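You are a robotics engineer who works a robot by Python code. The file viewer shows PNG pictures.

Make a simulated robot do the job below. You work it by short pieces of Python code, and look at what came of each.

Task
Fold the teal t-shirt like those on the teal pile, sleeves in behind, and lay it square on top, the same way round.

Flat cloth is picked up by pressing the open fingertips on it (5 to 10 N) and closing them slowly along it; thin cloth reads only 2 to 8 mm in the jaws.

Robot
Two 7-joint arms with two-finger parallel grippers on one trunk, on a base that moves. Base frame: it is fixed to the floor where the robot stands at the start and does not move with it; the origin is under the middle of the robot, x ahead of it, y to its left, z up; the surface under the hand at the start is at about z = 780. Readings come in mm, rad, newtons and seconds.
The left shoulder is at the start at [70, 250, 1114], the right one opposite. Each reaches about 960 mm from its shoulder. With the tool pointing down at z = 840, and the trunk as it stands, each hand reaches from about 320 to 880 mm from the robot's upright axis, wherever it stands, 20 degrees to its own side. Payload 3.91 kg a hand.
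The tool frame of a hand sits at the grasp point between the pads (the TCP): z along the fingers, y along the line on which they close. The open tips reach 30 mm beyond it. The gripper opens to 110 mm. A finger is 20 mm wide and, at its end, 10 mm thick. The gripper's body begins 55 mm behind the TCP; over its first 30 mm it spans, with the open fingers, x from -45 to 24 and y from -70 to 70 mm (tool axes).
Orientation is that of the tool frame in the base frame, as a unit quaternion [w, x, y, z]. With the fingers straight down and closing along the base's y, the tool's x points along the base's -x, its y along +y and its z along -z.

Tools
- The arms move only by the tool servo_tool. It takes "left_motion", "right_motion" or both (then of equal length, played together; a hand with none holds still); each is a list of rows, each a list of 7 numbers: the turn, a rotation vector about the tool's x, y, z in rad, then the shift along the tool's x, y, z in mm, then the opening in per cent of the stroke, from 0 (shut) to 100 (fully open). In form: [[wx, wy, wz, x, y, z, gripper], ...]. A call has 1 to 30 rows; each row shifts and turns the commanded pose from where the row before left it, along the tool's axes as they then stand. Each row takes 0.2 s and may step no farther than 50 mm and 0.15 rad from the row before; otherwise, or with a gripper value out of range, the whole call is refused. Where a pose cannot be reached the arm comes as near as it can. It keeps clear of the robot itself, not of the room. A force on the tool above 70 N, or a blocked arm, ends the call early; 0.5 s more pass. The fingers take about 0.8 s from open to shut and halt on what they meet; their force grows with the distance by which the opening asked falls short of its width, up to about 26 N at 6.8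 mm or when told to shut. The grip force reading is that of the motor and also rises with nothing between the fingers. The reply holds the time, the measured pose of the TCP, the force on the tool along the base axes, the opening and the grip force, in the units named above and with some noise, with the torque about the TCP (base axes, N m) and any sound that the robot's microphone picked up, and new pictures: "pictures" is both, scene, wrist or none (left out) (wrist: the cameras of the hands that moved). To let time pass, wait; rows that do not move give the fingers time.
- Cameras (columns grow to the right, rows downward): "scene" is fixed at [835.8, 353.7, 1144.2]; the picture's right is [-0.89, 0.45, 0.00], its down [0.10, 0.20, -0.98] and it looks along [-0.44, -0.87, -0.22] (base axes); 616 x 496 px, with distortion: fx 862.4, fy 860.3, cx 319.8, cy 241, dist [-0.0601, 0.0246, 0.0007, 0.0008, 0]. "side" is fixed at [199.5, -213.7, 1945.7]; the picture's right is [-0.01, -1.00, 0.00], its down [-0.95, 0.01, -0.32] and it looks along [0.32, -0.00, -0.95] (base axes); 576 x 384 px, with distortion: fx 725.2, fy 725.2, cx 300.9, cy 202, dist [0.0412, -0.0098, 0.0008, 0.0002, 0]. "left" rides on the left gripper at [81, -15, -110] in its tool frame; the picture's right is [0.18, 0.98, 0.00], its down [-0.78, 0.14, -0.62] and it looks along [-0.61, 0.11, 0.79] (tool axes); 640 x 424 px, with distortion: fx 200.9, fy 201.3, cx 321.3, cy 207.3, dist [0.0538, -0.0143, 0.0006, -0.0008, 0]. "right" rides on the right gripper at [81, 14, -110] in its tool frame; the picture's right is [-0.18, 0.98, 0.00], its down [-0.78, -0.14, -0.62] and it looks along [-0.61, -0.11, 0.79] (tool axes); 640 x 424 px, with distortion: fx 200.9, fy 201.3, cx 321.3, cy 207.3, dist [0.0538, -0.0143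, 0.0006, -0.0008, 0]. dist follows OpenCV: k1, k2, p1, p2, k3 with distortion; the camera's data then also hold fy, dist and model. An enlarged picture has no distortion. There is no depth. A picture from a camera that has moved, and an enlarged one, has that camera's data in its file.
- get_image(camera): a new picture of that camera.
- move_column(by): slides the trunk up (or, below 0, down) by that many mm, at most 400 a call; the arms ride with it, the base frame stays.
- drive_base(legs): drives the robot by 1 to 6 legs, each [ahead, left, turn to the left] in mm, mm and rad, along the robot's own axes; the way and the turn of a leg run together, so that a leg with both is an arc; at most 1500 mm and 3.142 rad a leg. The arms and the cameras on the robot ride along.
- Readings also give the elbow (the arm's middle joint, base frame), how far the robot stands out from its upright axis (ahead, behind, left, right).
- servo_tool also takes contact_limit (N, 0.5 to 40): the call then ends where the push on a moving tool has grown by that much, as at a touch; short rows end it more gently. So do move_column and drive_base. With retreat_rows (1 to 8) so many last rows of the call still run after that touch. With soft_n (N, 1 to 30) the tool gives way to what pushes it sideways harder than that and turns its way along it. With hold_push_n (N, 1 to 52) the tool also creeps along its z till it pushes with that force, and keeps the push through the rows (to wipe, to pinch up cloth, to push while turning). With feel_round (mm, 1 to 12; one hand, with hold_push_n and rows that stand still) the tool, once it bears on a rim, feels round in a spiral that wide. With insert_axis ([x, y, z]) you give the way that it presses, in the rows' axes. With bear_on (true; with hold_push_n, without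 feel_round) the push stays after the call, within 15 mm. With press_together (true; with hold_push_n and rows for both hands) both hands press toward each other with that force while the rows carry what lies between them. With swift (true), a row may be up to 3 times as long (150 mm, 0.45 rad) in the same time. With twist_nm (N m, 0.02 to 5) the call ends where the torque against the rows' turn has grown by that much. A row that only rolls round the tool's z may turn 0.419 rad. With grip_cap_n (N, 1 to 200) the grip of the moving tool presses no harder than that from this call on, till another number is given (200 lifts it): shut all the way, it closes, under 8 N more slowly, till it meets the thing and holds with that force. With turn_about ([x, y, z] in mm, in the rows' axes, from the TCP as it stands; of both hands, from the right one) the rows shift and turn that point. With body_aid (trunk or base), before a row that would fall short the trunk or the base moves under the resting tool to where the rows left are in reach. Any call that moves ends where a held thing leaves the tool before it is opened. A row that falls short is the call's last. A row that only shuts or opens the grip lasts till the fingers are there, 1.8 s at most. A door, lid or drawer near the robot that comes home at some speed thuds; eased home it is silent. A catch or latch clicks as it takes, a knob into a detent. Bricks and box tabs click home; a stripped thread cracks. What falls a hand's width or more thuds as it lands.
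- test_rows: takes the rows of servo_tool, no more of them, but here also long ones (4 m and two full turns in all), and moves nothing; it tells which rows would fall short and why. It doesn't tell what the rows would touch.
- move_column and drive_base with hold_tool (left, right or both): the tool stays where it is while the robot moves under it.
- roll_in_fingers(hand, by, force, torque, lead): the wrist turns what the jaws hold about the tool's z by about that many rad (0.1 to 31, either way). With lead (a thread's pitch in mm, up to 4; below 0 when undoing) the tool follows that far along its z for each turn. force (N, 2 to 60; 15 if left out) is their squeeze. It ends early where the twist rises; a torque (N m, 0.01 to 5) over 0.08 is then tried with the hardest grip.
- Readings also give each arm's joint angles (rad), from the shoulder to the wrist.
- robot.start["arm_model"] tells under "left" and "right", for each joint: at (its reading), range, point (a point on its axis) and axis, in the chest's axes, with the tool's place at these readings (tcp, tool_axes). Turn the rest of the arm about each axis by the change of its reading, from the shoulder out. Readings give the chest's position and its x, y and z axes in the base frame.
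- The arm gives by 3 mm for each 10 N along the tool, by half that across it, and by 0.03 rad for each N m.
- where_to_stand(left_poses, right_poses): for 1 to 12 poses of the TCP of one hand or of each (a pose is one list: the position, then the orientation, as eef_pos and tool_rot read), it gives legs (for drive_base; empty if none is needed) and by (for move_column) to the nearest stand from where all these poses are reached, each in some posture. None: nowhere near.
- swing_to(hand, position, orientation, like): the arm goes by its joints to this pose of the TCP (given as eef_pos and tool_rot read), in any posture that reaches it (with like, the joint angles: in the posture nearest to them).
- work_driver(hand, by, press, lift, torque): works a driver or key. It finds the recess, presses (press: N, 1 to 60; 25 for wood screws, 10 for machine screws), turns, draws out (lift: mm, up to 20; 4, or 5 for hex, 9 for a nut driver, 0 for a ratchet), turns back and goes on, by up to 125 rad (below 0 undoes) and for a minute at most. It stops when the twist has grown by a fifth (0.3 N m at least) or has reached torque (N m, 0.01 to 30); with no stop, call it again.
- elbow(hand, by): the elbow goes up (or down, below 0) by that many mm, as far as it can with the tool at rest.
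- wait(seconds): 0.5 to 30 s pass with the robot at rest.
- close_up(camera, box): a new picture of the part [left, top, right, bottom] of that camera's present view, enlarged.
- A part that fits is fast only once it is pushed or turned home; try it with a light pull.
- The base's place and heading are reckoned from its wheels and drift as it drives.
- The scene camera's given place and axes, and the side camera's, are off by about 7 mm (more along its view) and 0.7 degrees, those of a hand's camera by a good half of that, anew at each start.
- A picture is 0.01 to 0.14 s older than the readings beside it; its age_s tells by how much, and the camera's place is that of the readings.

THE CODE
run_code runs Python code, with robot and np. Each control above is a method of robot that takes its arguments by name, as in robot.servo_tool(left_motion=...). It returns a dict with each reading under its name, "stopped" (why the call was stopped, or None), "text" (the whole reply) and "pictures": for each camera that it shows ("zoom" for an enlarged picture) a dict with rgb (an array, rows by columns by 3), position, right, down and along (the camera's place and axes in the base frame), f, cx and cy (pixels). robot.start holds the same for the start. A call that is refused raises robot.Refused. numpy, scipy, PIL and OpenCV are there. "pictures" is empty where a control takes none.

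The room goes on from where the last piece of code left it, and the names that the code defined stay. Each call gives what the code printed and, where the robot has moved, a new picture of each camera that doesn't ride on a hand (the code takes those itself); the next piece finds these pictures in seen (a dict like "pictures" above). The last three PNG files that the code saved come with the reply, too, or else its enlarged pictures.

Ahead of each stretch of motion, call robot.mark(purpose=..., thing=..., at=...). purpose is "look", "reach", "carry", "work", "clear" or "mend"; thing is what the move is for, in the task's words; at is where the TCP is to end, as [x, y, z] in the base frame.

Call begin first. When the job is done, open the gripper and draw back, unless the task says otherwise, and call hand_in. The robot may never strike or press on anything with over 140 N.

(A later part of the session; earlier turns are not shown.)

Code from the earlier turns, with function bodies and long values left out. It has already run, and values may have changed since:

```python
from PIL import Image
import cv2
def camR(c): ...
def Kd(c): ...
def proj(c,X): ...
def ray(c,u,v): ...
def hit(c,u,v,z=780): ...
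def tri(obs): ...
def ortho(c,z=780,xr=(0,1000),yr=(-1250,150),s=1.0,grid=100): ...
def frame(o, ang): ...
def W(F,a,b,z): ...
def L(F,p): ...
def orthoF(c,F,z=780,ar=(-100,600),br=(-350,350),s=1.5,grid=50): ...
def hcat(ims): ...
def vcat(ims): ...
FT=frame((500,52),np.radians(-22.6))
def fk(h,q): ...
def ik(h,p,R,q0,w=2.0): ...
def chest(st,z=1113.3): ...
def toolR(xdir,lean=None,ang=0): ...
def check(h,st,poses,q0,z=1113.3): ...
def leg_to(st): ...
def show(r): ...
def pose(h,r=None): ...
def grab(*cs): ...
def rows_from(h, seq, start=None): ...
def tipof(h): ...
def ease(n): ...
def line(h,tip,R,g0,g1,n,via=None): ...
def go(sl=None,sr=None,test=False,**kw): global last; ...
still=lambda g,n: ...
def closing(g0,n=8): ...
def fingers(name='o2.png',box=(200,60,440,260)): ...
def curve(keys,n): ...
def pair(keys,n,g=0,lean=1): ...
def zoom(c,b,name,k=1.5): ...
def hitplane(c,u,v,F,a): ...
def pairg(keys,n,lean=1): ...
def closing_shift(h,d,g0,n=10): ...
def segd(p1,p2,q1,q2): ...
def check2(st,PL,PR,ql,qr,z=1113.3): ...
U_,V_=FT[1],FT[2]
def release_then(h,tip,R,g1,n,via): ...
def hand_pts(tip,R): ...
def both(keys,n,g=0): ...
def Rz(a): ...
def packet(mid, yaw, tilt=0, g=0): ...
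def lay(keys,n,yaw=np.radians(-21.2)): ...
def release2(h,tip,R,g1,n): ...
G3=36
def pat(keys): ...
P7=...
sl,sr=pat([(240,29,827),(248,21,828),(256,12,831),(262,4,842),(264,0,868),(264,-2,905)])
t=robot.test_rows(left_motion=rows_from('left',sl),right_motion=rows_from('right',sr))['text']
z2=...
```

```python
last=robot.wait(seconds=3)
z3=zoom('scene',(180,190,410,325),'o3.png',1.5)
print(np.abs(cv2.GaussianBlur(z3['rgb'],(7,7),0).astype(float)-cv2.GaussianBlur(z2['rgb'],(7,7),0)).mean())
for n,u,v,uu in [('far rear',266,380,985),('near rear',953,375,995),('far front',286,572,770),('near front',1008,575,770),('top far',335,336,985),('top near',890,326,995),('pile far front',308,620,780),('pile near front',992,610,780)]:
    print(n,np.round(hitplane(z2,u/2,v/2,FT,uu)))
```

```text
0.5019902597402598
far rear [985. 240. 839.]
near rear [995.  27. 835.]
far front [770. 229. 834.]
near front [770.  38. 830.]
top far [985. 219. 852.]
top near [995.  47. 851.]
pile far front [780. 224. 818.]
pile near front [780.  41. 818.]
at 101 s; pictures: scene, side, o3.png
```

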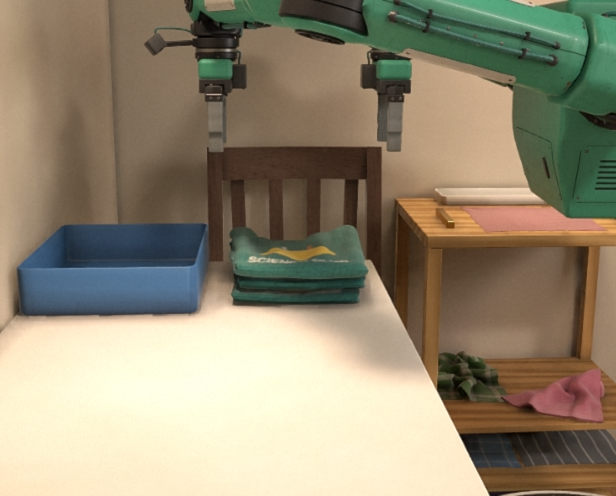

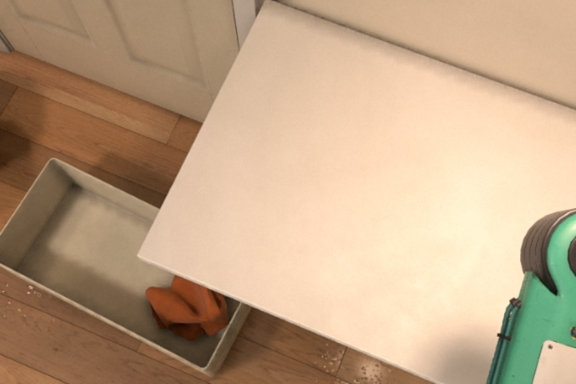

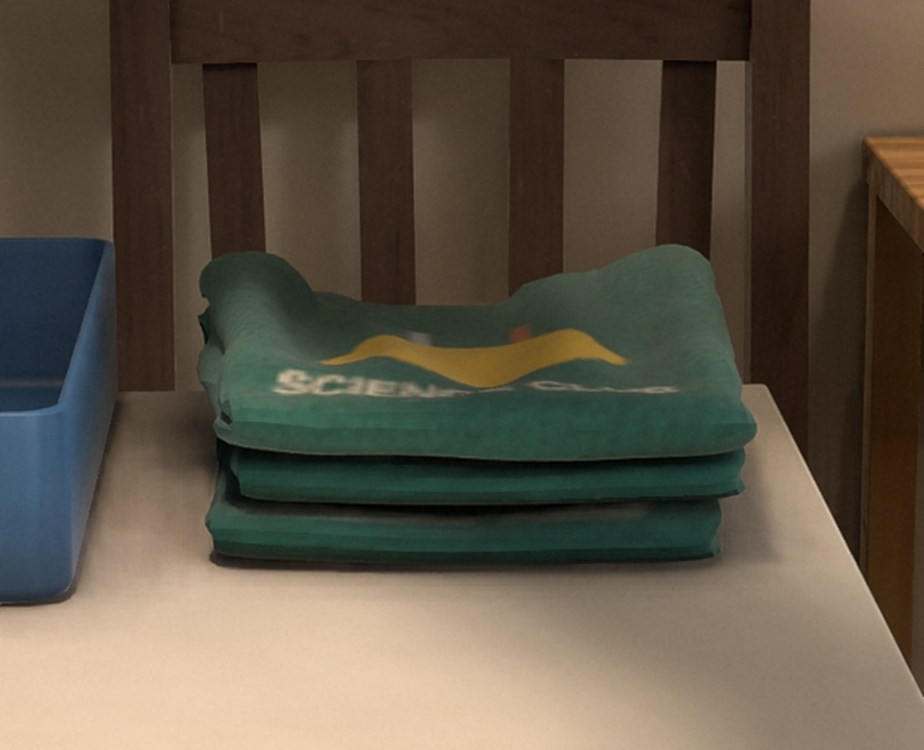

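Request:
hand_in()

```text
Handed in.
```

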